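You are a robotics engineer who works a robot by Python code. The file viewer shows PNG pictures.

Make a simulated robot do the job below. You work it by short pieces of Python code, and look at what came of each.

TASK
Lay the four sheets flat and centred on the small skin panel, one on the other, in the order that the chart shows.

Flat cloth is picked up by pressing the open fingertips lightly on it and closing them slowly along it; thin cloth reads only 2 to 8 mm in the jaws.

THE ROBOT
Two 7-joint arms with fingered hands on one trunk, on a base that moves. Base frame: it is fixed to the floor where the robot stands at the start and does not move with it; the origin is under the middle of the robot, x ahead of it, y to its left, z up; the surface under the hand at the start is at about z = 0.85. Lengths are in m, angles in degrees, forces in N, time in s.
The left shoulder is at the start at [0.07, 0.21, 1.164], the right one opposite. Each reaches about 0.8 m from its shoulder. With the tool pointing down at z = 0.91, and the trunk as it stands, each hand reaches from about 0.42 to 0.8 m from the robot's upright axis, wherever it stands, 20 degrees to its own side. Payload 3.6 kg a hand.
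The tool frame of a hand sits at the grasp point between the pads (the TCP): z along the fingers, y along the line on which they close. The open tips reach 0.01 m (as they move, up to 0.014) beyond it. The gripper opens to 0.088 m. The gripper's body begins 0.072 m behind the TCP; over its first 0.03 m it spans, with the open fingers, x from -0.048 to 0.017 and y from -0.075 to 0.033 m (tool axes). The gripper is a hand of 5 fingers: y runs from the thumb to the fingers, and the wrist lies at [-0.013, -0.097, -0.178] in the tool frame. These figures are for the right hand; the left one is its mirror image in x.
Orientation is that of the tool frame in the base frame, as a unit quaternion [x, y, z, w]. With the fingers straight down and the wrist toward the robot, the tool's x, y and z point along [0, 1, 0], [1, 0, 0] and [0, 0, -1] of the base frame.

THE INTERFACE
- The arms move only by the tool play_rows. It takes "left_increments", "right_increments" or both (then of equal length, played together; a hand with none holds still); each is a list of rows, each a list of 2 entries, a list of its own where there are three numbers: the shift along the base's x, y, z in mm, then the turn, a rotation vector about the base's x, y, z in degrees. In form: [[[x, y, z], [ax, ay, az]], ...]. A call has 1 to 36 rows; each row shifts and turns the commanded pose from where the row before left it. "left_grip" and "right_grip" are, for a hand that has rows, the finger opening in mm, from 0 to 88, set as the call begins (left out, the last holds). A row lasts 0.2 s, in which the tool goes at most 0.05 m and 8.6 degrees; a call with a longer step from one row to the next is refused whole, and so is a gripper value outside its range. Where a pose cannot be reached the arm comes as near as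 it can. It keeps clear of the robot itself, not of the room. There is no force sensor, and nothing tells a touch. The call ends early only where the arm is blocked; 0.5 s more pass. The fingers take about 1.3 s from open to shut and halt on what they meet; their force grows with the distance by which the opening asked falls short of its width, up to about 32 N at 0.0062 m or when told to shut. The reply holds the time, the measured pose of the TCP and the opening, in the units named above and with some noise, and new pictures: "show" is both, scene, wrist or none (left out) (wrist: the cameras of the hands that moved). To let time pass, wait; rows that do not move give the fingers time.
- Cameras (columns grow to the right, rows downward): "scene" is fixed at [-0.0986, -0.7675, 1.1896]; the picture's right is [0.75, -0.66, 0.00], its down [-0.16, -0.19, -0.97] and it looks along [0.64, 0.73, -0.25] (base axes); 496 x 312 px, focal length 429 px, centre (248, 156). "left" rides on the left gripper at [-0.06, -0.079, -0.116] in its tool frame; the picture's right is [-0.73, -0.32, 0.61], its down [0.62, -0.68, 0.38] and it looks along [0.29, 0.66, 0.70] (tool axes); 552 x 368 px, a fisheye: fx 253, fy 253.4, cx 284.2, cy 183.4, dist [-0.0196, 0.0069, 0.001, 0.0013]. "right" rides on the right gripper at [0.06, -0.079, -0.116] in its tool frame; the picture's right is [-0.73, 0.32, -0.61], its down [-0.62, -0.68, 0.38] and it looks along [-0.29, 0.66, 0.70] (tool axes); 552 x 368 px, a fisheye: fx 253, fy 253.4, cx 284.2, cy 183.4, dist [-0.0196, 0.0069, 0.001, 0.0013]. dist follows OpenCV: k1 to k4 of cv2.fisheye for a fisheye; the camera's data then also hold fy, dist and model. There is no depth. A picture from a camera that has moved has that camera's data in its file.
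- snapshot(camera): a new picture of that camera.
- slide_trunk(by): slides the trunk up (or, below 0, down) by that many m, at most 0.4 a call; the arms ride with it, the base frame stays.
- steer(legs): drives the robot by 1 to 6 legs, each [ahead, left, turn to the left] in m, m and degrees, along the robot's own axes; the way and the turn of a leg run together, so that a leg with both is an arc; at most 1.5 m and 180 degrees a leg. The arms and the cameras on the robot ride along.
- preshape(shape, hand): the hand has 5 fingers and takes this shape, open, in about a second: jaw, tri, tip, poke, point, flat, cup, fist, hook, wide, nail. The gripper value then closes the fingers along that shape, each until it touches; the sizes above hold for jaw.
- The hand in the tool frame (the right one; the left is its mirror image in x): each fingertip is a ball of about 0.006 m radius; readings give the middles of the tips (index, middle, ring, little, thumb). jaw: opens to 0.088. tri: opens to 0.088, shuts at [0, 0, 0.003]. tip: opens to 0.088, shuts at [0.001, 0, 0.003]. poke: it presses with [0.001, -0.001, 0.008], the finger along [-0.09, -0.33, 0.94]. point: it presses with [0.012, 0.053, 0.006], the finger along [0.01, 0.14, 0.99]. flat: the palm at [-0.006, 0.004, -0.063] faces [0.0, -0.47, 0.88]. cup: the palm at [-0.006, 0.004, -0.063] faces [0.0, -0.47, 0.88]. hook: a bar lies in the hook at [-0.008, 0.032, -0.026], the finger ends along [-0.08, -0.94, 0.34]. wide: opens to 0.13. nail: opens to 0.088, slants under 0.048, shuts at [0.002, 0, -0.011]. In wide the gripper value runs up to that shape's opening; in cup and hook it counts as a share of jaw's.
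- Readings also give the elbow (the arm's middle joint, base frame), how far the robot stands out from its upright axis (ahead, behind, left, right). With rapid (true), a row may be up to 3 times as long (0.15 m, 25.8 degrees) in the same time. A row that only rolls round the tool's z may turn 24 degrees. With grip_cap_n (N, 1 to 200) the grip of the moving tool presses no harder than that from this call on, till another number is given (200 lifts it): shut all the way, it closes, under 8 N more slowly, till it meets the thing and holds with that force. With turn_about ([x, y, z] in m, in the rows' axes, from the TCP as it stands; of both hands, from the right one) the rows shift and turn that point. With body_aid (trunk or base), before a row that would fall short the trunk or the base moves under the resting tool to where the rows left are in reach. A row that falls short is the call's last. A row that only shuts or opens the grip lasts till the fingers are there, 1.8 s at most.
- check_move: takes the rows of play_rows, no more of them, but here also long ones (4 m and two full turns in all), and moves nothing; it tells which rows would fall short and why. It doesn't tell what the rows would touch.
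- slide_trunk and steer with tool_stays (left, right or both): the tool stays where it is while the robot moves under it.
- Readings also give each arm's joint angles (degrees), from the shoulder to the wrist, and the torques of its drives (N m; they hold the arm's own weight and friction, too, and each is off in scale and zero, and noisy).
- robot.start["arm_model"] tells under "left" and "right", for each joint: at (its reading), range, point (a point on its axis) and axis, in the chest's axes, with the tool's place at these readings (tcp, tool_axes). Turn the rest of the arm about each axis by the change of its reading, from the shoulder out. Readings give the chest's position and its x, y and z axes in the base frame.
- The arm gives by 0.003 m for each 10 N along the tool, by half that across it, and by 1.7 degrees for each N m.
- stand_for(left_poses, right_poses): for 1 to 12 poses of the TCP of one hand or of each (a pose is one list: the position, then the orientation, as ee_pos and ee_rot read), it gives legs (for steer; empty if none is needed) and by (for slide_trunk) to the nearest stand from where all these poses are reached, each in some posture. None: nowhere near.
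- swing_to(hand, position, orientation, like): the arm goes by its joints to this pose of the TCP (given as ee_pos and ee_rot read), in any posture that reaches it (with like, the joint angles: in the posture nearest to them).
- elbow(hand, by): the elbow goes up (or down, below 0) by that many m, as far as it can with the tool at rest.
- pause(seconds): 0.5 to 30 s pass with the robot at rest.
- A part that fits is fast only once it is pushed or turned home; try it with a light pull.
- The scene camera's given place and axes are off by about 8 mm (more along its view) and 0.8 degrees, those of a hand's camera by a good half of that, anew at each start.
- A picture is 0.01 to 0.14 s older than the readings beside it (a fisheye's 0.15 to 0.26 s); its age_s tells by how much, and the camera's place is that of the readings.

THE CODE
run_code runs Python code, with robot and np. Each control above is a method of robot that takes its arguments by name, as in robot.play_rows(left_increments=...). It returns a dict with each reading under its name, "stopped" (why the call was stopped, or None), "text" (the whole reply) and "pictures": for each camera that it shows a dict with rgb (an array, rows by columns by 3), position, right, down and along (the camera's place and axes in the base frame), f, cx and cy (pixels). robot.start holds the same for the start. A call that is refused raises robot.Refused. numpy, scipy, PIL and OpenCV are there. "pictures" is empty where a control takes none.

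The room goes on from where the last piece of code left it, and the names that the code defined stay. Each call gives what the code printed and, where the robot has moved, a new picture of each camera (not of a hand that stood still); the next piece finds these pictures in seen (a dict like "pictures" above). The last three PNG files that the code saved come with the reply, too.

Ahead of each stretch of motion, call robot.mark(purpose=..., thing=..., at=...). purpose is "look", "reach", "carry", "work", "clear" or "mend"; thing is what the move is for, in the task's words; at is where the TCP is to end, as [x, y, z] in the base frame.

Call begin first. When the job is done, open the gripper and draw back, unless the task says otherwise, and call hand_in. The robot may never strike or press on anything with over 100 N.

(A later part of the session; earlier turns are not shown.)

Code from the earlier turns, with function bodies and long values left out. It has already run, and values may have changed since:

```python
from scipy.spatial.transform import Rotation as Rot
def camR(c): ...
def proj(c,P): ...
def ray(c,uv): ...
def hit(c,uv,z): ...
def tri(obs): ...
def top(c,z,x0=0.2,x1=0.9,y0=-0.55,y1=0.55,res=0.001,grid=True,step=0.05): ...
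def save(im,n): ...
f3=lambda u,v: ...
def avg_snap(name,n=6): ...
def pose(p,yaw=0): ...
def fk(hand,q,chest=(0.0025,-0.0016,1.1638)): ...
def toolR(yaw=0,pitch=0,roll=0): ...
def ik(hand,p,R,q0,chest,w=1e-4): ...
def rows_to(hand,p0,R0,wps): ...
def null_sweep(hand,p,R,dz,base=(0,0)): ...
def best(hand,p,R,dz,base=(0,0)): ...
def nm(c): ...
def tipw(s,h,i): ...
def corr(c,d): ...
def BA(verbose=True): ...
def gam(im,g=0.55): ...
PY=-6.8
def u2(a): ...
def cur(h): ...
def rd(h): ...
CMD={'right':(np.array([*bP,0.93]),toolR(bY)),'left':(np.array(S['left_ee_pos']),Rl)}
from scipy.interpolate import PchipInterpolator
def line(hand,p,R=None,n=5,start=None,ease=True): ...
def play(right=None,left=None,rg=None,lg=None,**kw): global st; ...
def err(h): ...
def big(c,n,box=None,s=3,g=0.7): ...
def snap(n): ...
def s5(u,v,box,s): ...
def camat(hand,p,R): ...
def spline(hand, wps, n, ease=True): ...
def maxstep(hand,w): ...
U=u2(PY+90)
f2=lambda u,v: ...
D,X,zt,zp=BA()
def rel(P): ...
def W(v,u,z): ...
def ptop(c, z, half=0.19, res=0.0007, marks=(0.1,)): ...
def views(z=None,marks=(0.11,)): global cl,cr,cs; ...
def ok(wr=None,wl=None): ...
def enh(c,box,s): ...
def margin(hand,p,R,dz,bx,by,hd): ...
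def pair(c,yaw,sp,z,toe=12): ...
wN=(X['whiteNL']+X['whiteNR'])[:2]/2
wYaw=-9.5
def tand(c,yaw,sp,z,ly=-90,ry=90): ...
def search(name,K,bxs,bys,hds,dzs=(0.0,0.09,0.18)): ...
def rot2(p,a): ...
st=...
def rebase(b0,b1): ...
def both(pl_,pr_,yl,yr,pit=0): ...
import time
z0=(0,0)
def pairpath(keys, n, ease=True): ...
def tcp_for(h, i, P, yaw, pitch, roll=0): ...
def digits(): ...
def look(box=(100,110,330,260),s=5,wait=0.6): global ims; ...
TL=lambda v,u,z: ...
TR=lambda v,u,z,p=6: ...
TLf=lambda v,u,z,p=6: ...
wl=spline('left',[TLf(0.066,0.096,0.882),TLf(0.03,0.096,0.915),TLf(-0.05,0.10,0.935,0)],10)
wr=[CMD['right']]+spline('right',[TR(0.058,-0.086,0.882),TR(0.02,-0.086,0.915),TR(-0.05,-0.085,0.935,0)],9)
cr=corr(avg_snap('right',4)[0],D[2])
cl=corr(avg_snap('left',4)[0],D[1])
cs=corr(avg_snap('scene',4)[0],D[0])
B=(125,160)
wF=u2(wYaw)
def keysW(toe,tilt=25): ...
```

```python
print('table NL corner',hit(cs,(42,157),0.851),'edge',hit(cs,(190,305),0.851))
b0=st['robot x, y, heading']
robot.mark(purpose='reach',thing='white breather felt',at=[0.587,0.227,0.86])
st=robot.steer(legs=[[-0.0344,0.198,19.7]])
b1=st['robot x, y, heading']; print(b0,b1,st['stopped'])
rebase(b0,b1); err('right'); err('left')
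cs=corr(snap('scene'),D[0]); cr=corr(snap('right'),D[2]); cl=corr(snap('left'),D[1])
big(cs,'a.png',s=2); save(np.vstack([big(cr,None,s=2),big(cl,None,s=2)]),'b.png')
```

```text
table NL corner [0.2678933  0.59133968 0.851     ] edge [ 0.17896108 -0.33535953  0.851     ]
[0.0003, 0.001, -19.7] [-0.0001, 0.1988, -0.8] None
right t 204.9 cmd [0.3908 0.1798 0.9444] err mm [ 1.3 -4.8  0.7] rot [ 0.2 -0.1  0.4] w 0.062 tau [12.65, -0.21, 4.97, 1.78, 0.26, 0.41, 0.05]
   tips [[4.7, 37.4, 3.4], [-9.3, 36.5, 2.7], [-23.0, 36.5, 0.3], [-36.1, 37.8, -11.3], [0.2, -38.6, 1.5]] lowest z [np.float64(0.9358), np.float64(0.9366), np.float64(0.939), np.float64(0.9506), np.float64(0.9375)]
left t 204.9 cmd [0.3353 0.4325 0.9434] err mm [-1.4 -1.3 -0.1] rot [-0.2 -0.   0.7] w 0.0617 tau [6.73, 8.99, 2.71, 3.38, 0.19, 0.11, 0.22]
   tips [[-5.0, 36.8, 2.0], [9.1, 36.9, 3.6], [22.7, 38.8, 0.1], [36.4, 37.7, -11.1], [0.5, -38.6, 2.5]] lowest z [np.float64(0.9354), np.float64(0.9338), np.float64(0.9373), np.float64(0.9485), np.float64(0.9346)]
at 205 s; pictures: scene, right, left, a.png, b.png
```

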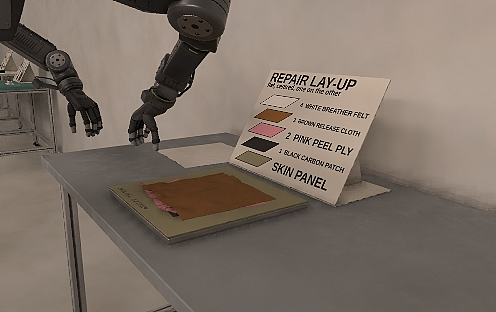

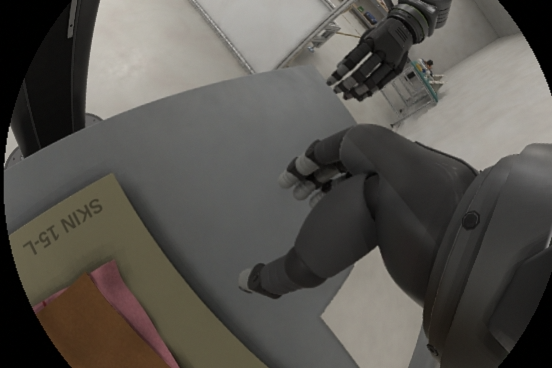

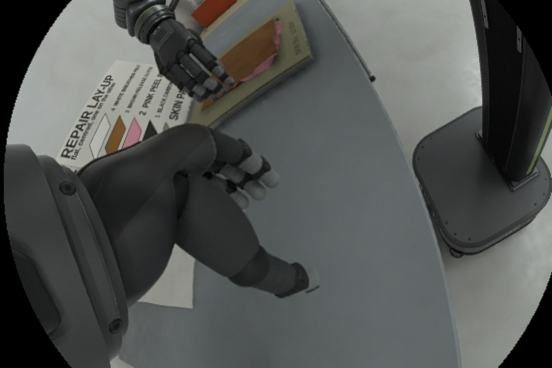

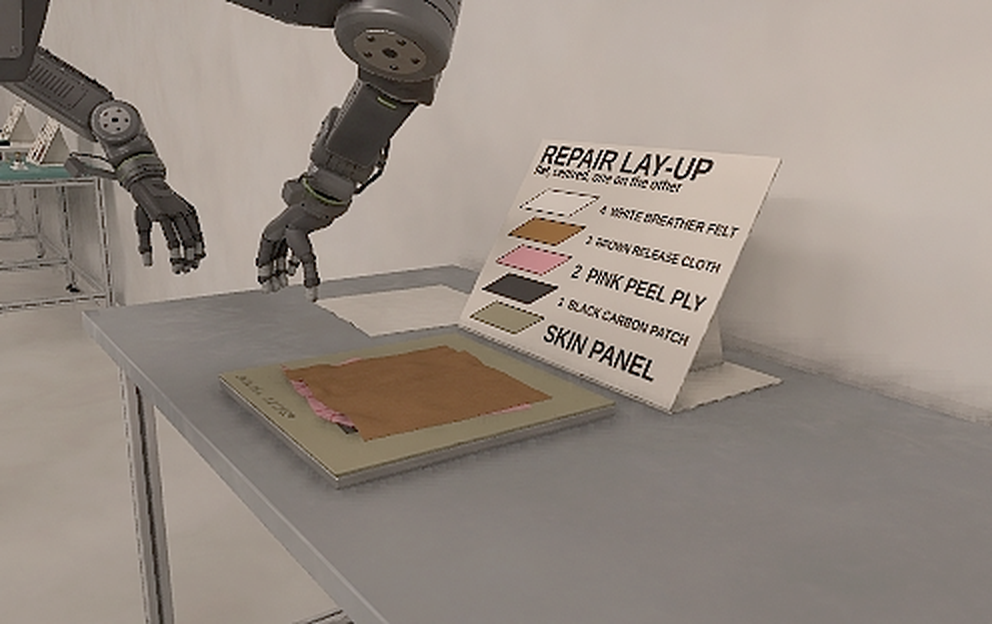

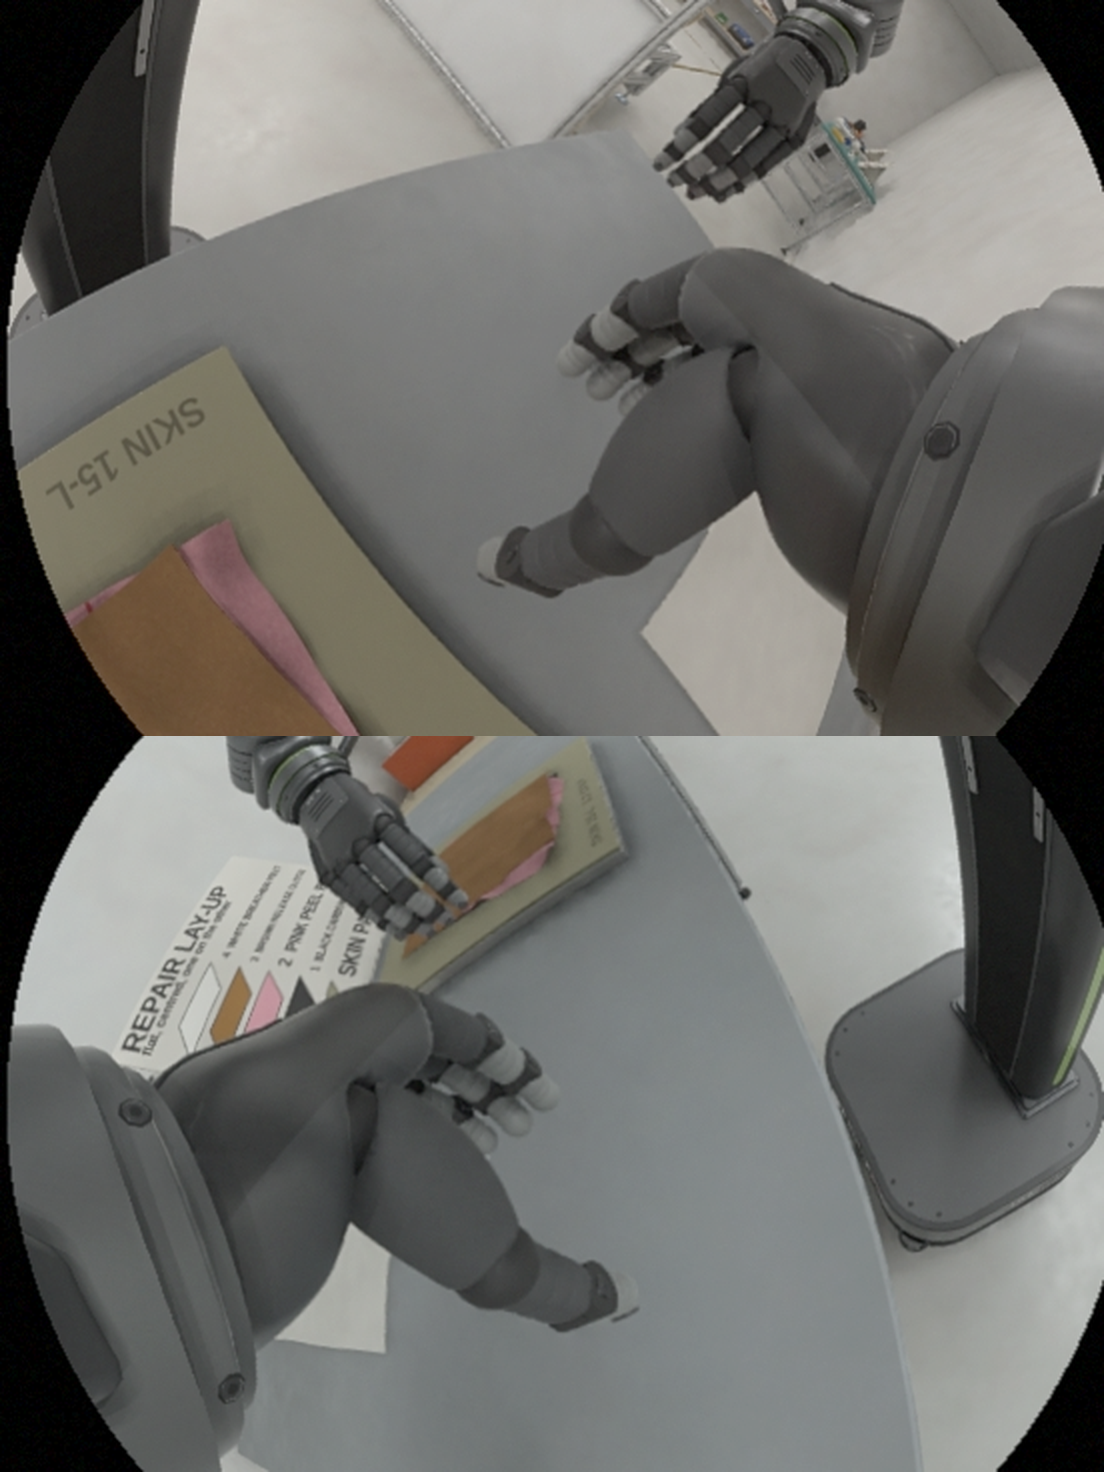

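```python
print('panel NL r',rel(hit(cr,s5(224,346,z0,2),0.8656)),' l',rel(hit(cl,s5(621,110,z0,2),0.8656)))
NR=hit(cr,s5(640,633,z0,2),0.852); NL=hit(cl,s5(385,617,z0,2),0.852); print(NR,NL,np.linalg.norm(NL-NR))
print(tri([(cs,s5(368,335,z0,2)),(cr,s5(640,633,z0,2))]),tri([(cs,s5(311,300,z0,2)),(cl,s5(385,617,z0,2))]))
print('pink NL',rel(tri([(cs,s5(281,365,z0,2)),(cr,s5(230,520,z0,2))])[0]))
print(st['chest position'],st['chest axes'],st['right_joint angles'],st['left_joint angles'])
print(cr['position'],cl['position'],cur('right')[0]+cur('right')[1]@[0.06,-0.079,-0.116],cur('left')[0]+cur('left')[1]@[-0.06,-0.079,-0.116])
print(snap('right')['position'],snap('left')['position'])
```

```text
panel NL r [-0.1584  0.1547  0.8656]  l [-0.1611  0.1594  0.8656]
[0.53173027 0.20669704 0.852     ] [0.56854885 0.44077442 0.852     ] 0.23695532049978443
(array([0.52313562, 0.20314297, 0.85836388]), [array([ 0.8, -0.5]), array([-1.5, -1.6])]) (array([0.56702724, 0.44108429, 0.85396945]), [array([-0.1,  0.2]), array([-0.6, -0. ])])
pink NL [-0.0994  0.1193  0.8777]
[0.004, 0.1932, 1.3427] [[0.9999, -0.0105, -0.003], [0.0105, 0.9999, 0.0024], [0.0029, -0.0024, 1.0]] [71.9, 32.4, -108.3, 100.0, 96.9, -36.0, -46.9] [48.2, 78.2, -90.0, 118.2, 95.1, -30.2, -54.5]
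[0.35148048 0.08513266 1.0607767 ] [0.25823569 0.49870516 1.05771502] [0.3501071  0.08455498 1.06065646] [0.25802746 0.49563002 1.05901141]
[0.3492 0.0877 1.0586] [0.2571 0.4942 1.06  ]
at 205 s; pictures: none, as the robot has not moved
```

```python
for h in CMD: CMD[h]=(CMD[h][0]+[0,-0.004,0],CMD[h][1])
wYaw=-9.2; wF=u2(wYaw); wL=u2(wYaw+90); wN=(NR[:2]+NL[:2])/2
toe=6; sp=0.184
RP=wN+0.052*wF-sp/2*wL-[0.0005,-0.0008]; LP=wN+0.052*wF+sp/2*wL-[0.001,0.002]
print(RP,LP)
robot.mark(purpose='reach',thing='white breather felt',at=[float(RP[0]),float(RP[1]),0.859])
wr=spline('right',[([0.50,0.205,0.935],35,0),([*(RP-0.008*wF),0.895],wYaw+toe+2,-0.5),([*RP,0.874],wYaw+toe,-0.5)],18)
wl=spline('left',[([0.50,0.42,0.935],-38,0),([*(LP-0.008*wF),0.895],wYaw-toe-1,-0.5),([*LP,0.874],wYaw-toe,-0.5)],18)
print(maxstep('right',wr),maxstep('left',wl))
if ok(wr,wl): play(right=wr,left=wl,rg=70,lg=70)
err('right');err('left')
time.sleep(0.5); ims=views()
big(cs,'a.png',box=(130,90,300,200),s=6); save(np.vstack([big(cr,None,s=2),big(cl,None,s=2)]),'b.png')
```

```text
[0.58626158 0.22540537] [0.61517971 0.40423845]
(np.float64(17.6), np.float64(8.3)) (np.float64(23.9), np.float64(5.0))
every row is in reach
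right t 209.5 cmd [0.5863 0.2254 0.874 ] err mm [ 1.9  2.4 -0.9] rot [-0.1  0.1  0.4] w 0.0697 tau [13.93, -3.15, 3.38, 2.84, -0.42, 0.1, 0.11]
   tips [[5.8, 40.4, 2.5], [-8.6, 41.2, 3.1], [-22.6, 40.5, 0.0], [-35.2, 39.5, -11.6], [-0.1, -42.1, 1.6]] lowest z [np.float64(0.8649), np.float64(0.8643), np.float64(0.8674), np.float64(0.879), np.float64(0.8652)]
left t 209.5 cmd [0.6152 0.4042 0.874 ] err mm [-2.4  5.8  0.4] rot [-0.2 -0.2  0.6] w 0.0693 tau [16.7, 4.07, 2.89, 3.82, -0.15, 0.18, 0.11]
   tips [[-4.5, 41.0, 3.2], [8.8, 40.6, 3.0], [22.6, 41.5, 0.1], [34.0, 40.5, -12.8], [0.2, -42.2, 2.5]] lowest z [np.float64(0.8658), np.float64(0.8659), np.float64(0.8688), np.float64(0.8816), np.float64(0.8653)]
at 210 s; pictures: scene, right, left, a.png, b.png
```

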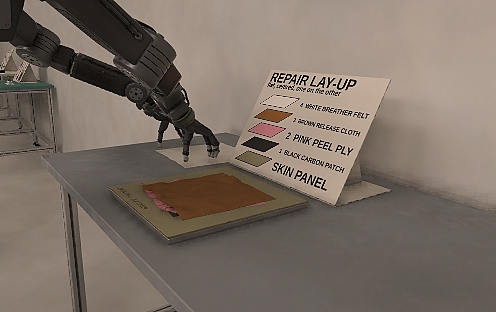

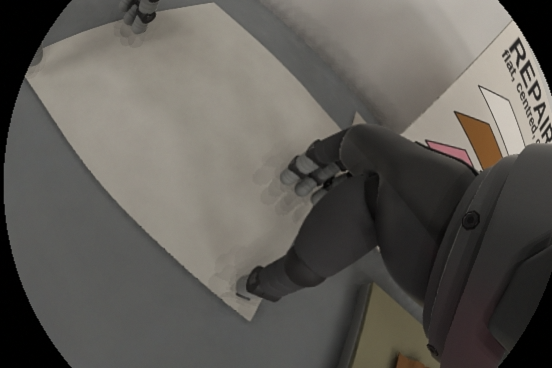

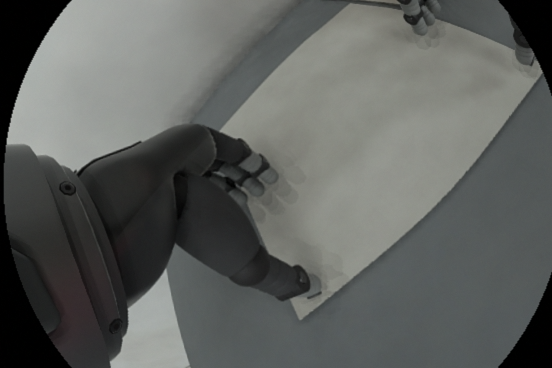

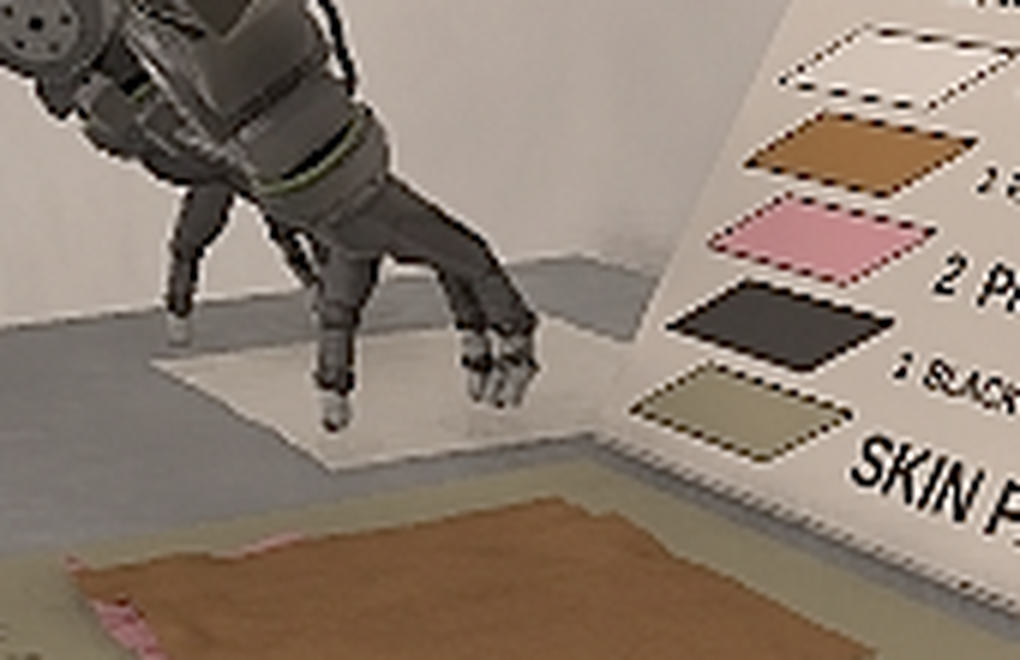

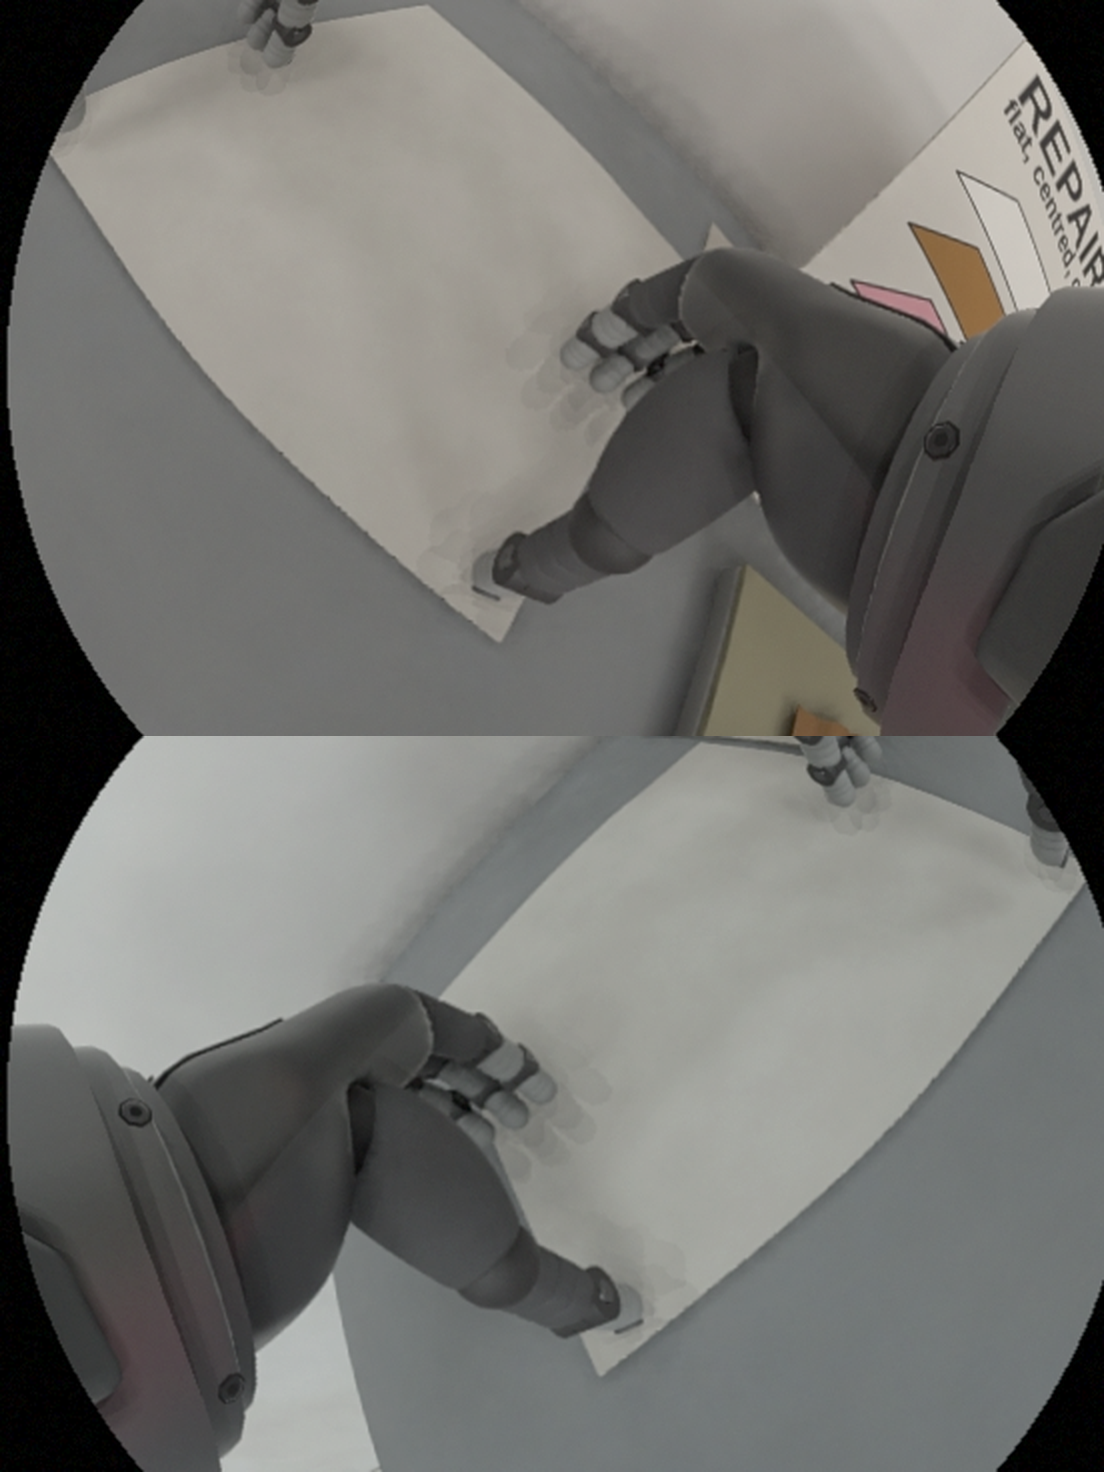

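```python
NR=hit(cr,s5(500,642,z0,2),0.852); NL=hit(cl,s5(601,641,z0,2),0.852); FL=hit(cr,s5(430,5,z0,2),0.852)
print(NR,NL,FL,np.linalg.norm(NL-NR),np.degrees(np.arctan2(*(NL-NR)[[0,1]])))
wN=(NR[:2]+NL[:2])/2
for h in('right','left'):
    print(h,[(round((tipw(st,h,i)[:2]-wN)@wF,4),round((tipw(st,h,i)[:2]-wN)@wL,4)) for i in (0,1,2,4)])
print([((P[:2]-wN)@wF,(P[:2]-wN)@wL) for P in (NR,NL,FL)])
```

```text
[0.53155956 0.21200879 0.852     ] [0.56955722 0.44780394 0.852     ] [0.80694365 0.407122   0.852     ] 0.2388371293818875 9.154337902366517
right [(np.float64(0.093), np.float64(-0.0845)), (np.float64(0.0954), np.float64(-0.0987)), (np.float64(0.0963), np.float64(-0.1127)), (np.float64(0.0117), np.float64(-0.0996))]
left [(np.float64(0.0891), np.float64(0.0806)), (np.float64(0.0899), np.float64(0.0939)), (np.float64(0.0921), np.float64(0.1076)), (np.float64(0.0067), np.float64(0.0932))]
[(np.float64(9.517108640967054e-05), np.float64(-0.11941852676745524)), (np.float64(-9.51710864095684e-05), np.float64(0.1194185267674553)), (np.float64(0.24074185581634222), np.float64(0.117213534658897))]
at 210 s; pictures: none, as the robot has not moved
```

```python
RP=RP+0.003*wL+0.0005*wF; LP=LP+0.003*wL+0.0055*wF
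wr=spline('right',[([*RP,0.866],wYaw+toe,-0.5),([*RP,0.8583],wYaw+toe,-0.5)],4)
wl=spline('left',[([*LP,0.866],wYaw-toe,-0.5),([*LP,0.8572],wYaw-toe,-0.5)],4)
play(right=wr,left=wl); err('right');err('left')
play(right=[CMD['right']]*10,left=[CMD['left']]*10,rg=0,lg=0,grip_cap_n=7.5); err('right');err('left')
time.sleep(1.0); ims=views()
big(cs,'a.png',box=(130,90,300,200),s=6); save(np.vstack([big(cr,None,s=2),big(cl,None,s=2)]),'b.png')
```

```text
right t 210.9 cmd [0.5872 0.2283 0.8583] err mm [0.4 4.  2.1] rot [ 0.1 -0.1  0.4] w 0.0689 tau [9.35, -2.73, 1.33, 1.24, 0.2, 0.03, 0.1]
   tips [[5.8, 40.4, 2.5], [-8.6, 41.2, 3.1], [-22.6, 40.5, 0.0], [-35.2, 39.5, -11.6], [-0.9, -42.0, 2.4]] lowest z [np.float64(0.8523), np.float64(0.8517), np.float64(0.8548), np.float64(0.8663), np.float64(0.8516)]
left t 210.9 cmd [0.6211 0.4063 0.8572] err mm [-3.5  4.9  3.8] rot [-0.2 -0.2  0.6] w 0.069 tau [12.5, 2.38, 0.97, 2.52, 0.31, -0.17, -0.08]
   tips [[-4.5, 41.0, 3.2], [8.8, 40.6, 3.0], [22.6, 41.5, 0.1], [34.0, 40.5, -12.8], [1.4, -42.1, 1.5]] lowest z [np.float64(0.8524), np.float64(0.8525), np.float64(0.8554), np.float64(0.8682), np.float64(0.8529)]
right t 213.6 cmd [0.5872 0.2283 0.8583] err mm [-0.1  4.7  4.4] rot [ 0.3 -0.1  0.5] w 0.0087 tau [7.89, -1.23, 0.77, 0.65, 0.35, -0.38, -0.03]
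   tips [[5.8, 7.3, 3.5], [-8.9, 10.3, 2.8], [-23.1, 2.9, 0.4], [-35.5, 1.2, -9.9], [0.4, -16.0, 3.2]] lowest z [np.float64(0.8533), np.float64(0.854), np.float64(0.8562), np.float64(0.8665), np.float64(0.8533)]
left t 213.6 cmd [0.6211 0.4063 0.8572] err mm [-1.2  3.5  4.2] rot [-0.3 -0.3  0.7] w 0.0049 tau [12.18, 3.63, 0.95, 1.51, -0.06, -0.25, -0.12]
   tips [[-4.5, 5.2, 4.8], [8.6, 9.3, 3.6], [22.4, 1.9, 0.2], [36.0, 1.4, -9.9], [0.8, -14.6, 3.2]] lowest z [np.float64(0.8507), np.float64(0.8519), np.float64(0.8551), np.float64(0.8652), np.float64(0.852)]
at 215 s; pictures: scene, right, left, a.png, b.png
```

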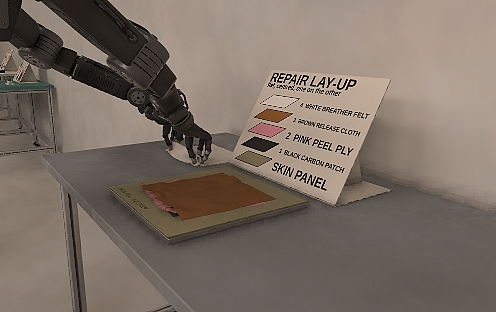

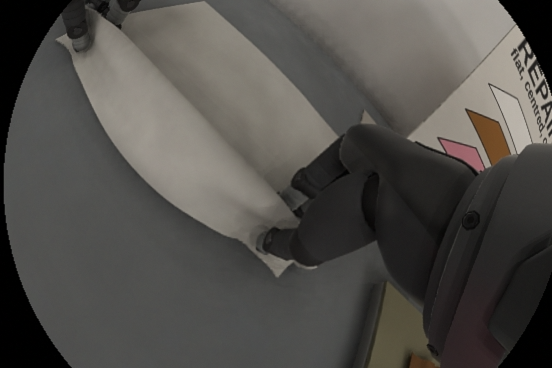

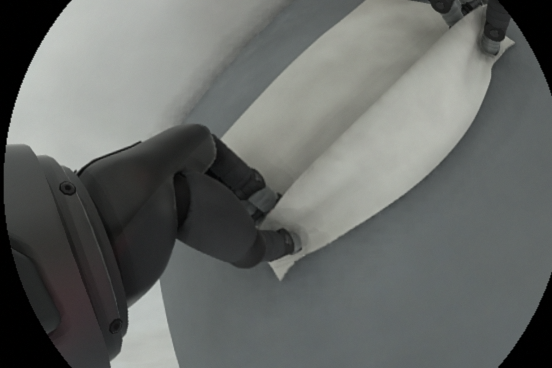

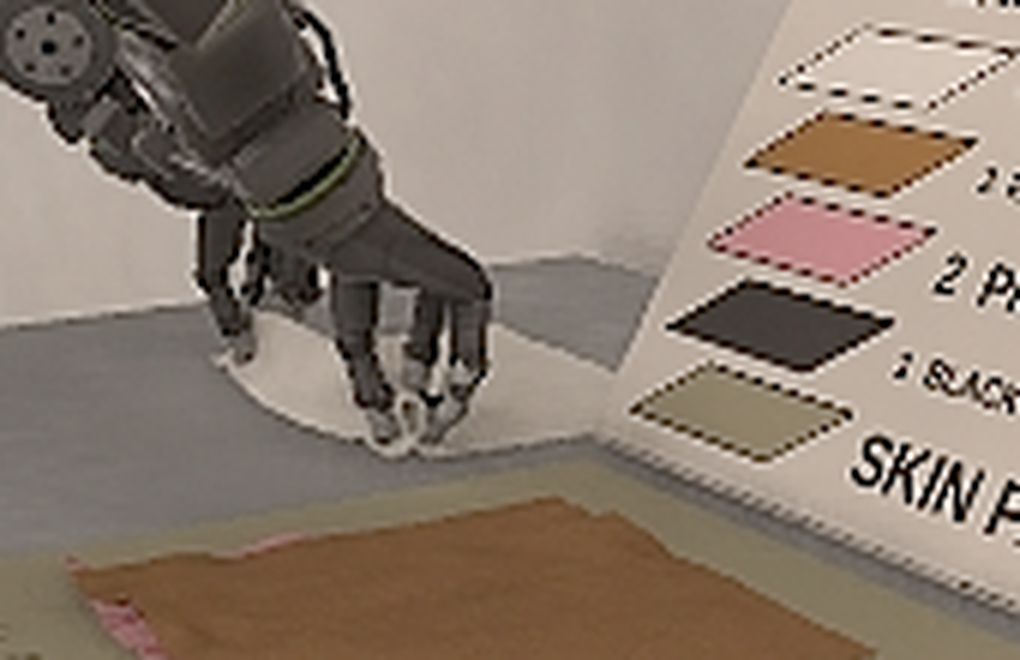

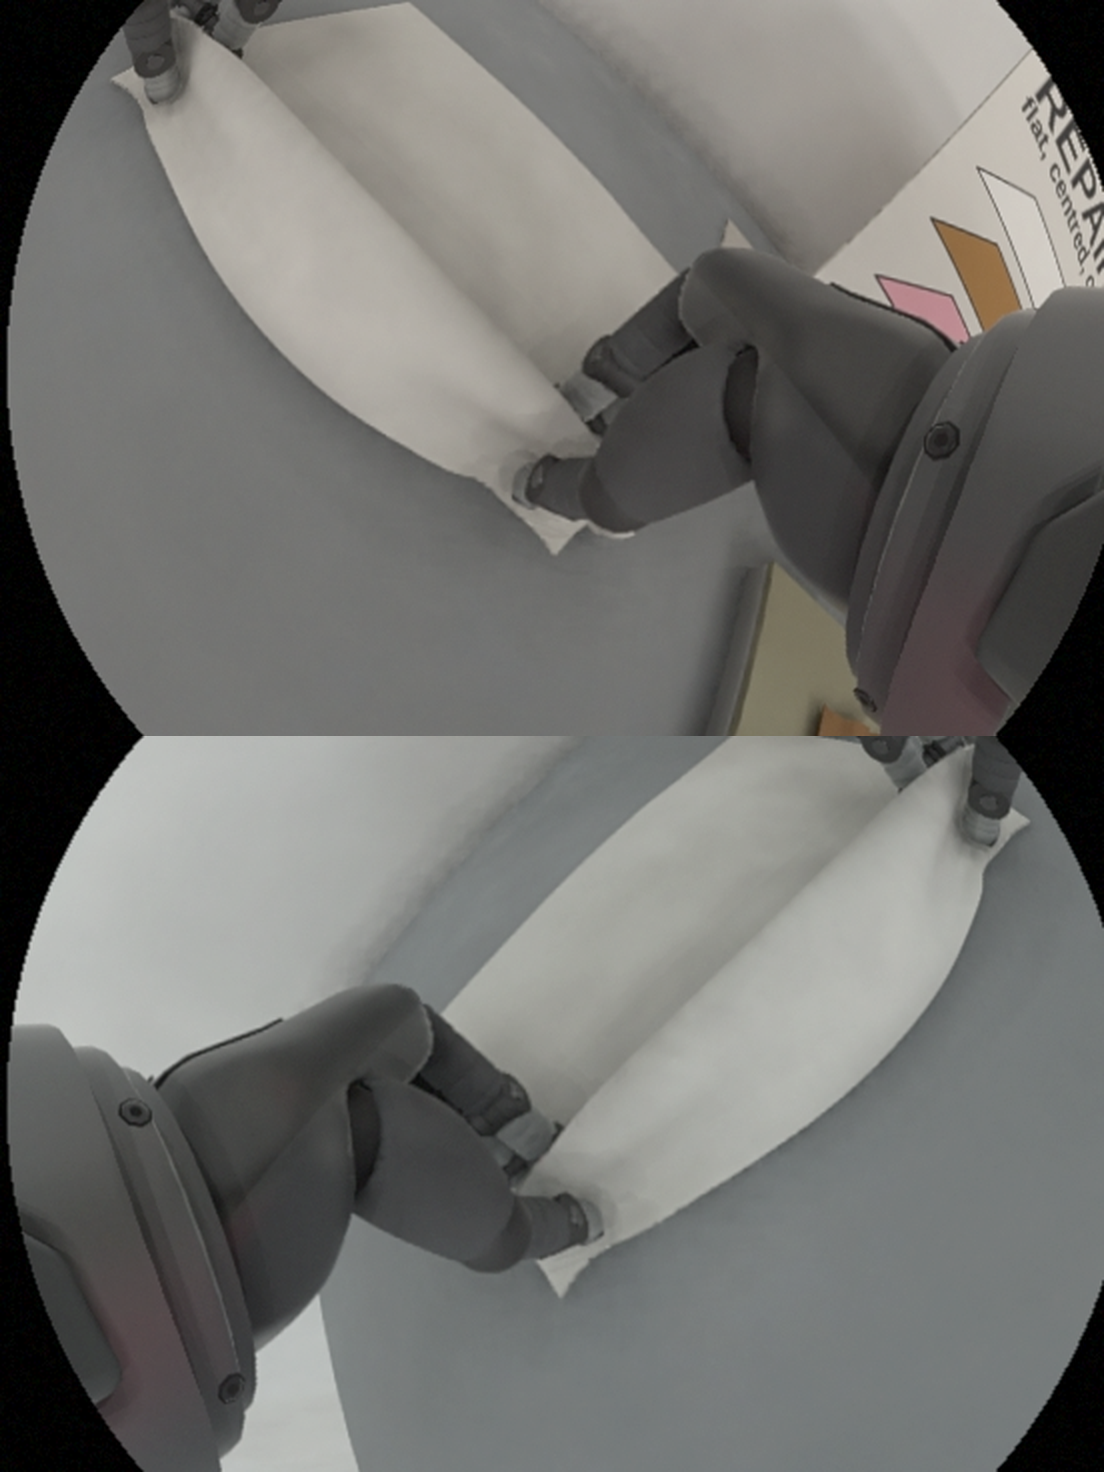

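```python
OFF={'left':np.r_[(LP-RP)/2,0],'right':np.r_[(RP-LP)/2,0]}
YAW0={'left':wYaw-toe,'right':wYaw+toe}
PAIR=np.r_[(LP+RP)/2,0.8578,0.0,0.0]
def pairpath(keys,n,ease=True):
    # keys: (mid xyz, dyaw, tilt); tilt>0: the fingertips point toward the robot (about the line through both hands)
    K=np.array([PAIR]+[np.r_[k[0],k[1],(k[2] if len(k)>2 else 0)] for k in keys])
    d=np.diff(K,axis=0); s=np.r_[0,np.cumsum(np.sqrt((d[:,:3]**2).sum(1)+((d[:,3:]*0.002)**2).sum(1))+1e-6)]
    f=PchipInterpolator(s/s[-1],K) if len(K)>2 else (lambda t:K[0]+(K[1]-K[0])*t)
    ts=np.arange(1,n+1)/n
    if ease: ts=0.4*ts+0.6*(1-np.cos(np.pi*ts))/2
    out={}
    for h in OFF:
        out[h]=[(f(t)[:3]+Rot.from_euler('z',f(t)[3],degrees=True).apply(OFF[h]),Rot.from_rotvec(np.radians(f(t)[4])*np.r_[u2(wYaw+f(t)[3]+90),0]).as_matrix()@toolR(YAW0[h]+f(t)[3])) for t in ts]
    return out['right'],out['left'],K[-1]
M=(LP+RP)/2
robot.mark(purpose='carry',thing='white breather felt',at=W(-0.04,-0.092,0.885))
wr,wl,end=pairpath([([*(M+0.001*wF),0.878],0),([*(M+0.008*wF),0.92],0)],5)
wr=[CMD['right']]*2+wr; wl=[CMD['left']]*2+wl
if ok(wr,wl):
    play(right=wr,left=wl,rg=0,lg=0,grip_cap_n=14); PAIR=end
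err('right');err('left')
time.sleep(0.5); ims=views()
big(cs,'a.png',box=(130,70,300,190),s=6); save(np.vstack([big(cr,None,s=2),big(cl,None,s=2)]),'b.png')
```

```text
every row is in reach
right t 216.5 cmd [0.5951 0.227  0.92  ] err mm [0.8 4.1 0.8] rot [-0.3 -0.2  0.4] w 0.0 tau [14.58, -0.27, 3.72, 1.96, -0.49, -0.51, -0.05]
   tips [[7.4, 2.0, 3.2], [-8.7, 3.6, 3.1], [-22.9, -1.2, -0.4], [-35.5, -0.1, -9.8], [-0.3, -9.7, 2.9]] lowest z [np.float64(0.9116), np.float64(0.9118), np.float64(0.9153), np.float64(0.9248), np.float64(0.9119)]
left t 216.5 cmd [0.629 0.405 0.92 ] err mm [-2.3  5.3  0.1] rot [-0.1 -0.4  0.7] w 0.0003 tau [18.2, 7.39, 3.13, 2.1, -0.56, -0.1, -0.21]
   tips [[-7.0, 1.6, 3.0], [10.5, -0.5, 3.1], [22.9, -2.4, -0.2], [36.0, 0.0, -9.8], [0.0, -8.6, 1.7]] lowest z [np.float64(0.9111), np.float64(0.911), np.float64(0.9143), np.float64(0.9239), np.float64(0.9123)]
at 217 s; pictures: scene, right, left, a.png, b.png
```

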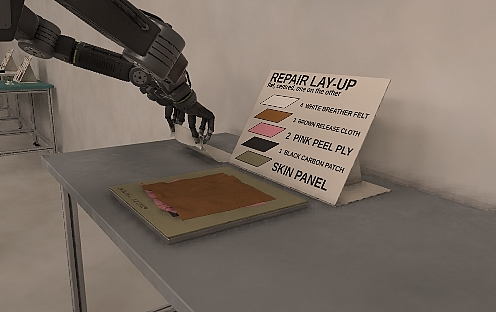

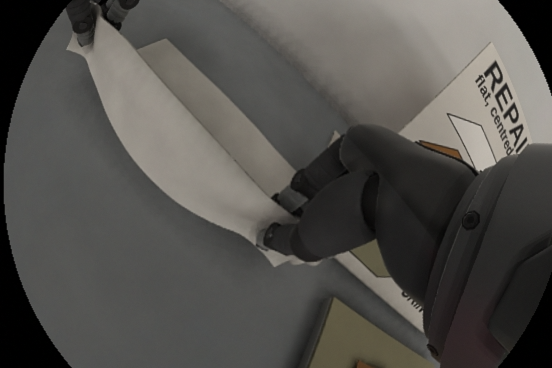

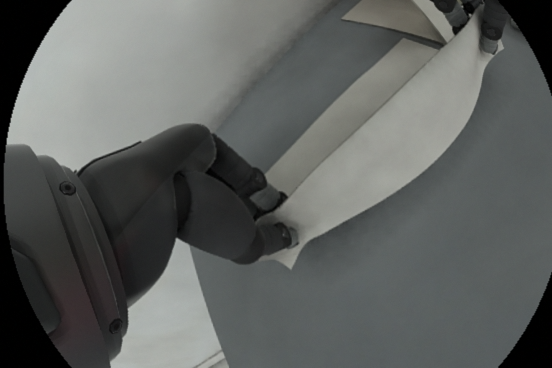

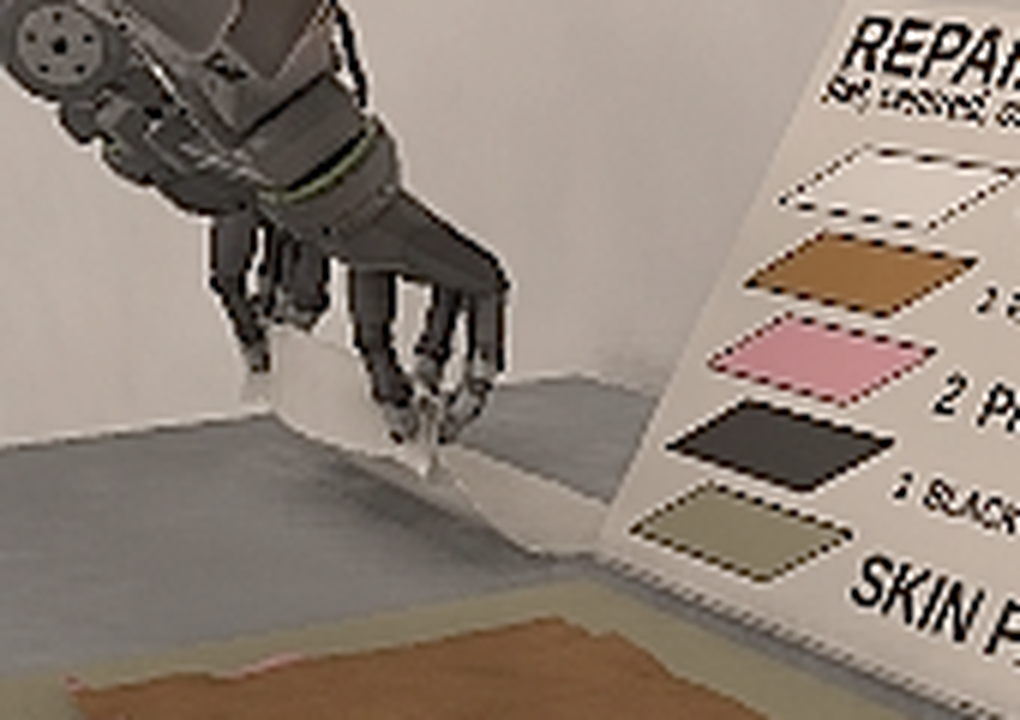

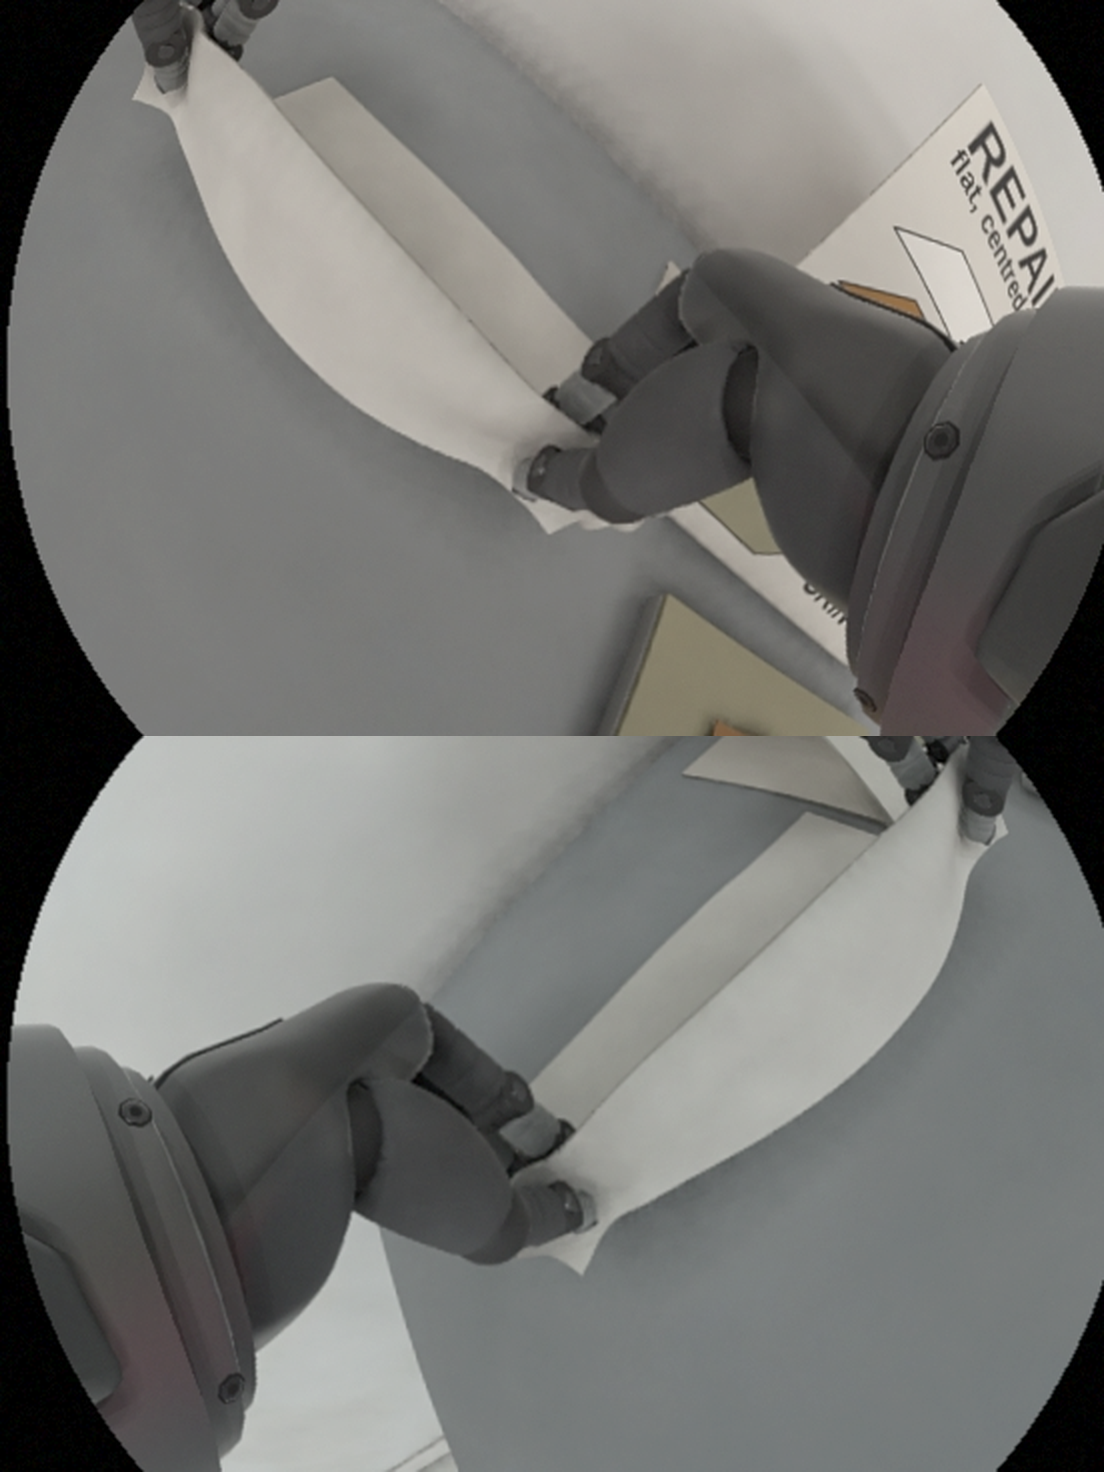

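```python
print(rel(PAIR[:3]))
wr,wl,end=pairpath([(W(0.14,0.362,0.99),0),(W(0.115,0.335,1.06),0.5),(W(0.10,0.2,1.08),1.4),(W(0.10,-0.0045,1.07),2.4)],18)
print(maxstep('right',wr),maxstep('left',wl))
if ok(wr,wl):
    play(right=wr,left=wl); PAIR=end
err('right');err('left')
time.sleep(1.2); ims=views()
big(cs,'a.png',box=(100,50,340,250),s=5); save(np.vstack([big(cr,None,s=2),big(cl,None,s=2)]),'b.png'); save(np.hstack(ims),'c.png')
```

```text
[0.1465 0.3634 0.92  ]
(np.float64(41.7), np.float64(0.3)) (np.float64(41.7), np.float64(0.3))
every row is in reach
right t 220.8 cmd [ 0.5092 -0.1334  1.07  ] err mm [-0.3  1.5 -1.4] rot [ 0.2 -0.   0.5] w 0.0 tau [8.8, 2.26, 5.11, -1.7, -0.81, -0.8, -0.15]
   tips [[7.4, 2.0, 3.2], [-8.1, 3.9, 4.3], [-22.9, -1.2, -0.4], [-35.5, -0.1, -9.8], [0.5, -10.2, 3.1]] lowest z [np.float64(1.0594), np.float64(1.0583), np.float64(1.0629), np.float64(1.0723), np.float64(1.0595)]
left t 220.8 cmd [0.5356 0.0459 1.07  ] err mm [-2.   3.6  1.1] rot [ 0.1 -0.1  0.5] w 0.0003 tau [18.15, 2.66, 2.86, 0.31, -0.94, -0.83, -0.24]
   tips [[-6.0, 3.2, 4.1], [10.5, -0.5, 3.1], [22.9, -2.4, -0.2], [36.0, 0.0, -9.8], [-0.7, -5.9, 2.6]] lowest z [np.float64(1.061), np.float64(1.062), np.float64(1.0653), np.float64(1.075), np.float64(1.0625)]
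at 221 s; pictures: scene, right, left, a.png, b.png, c.png
```

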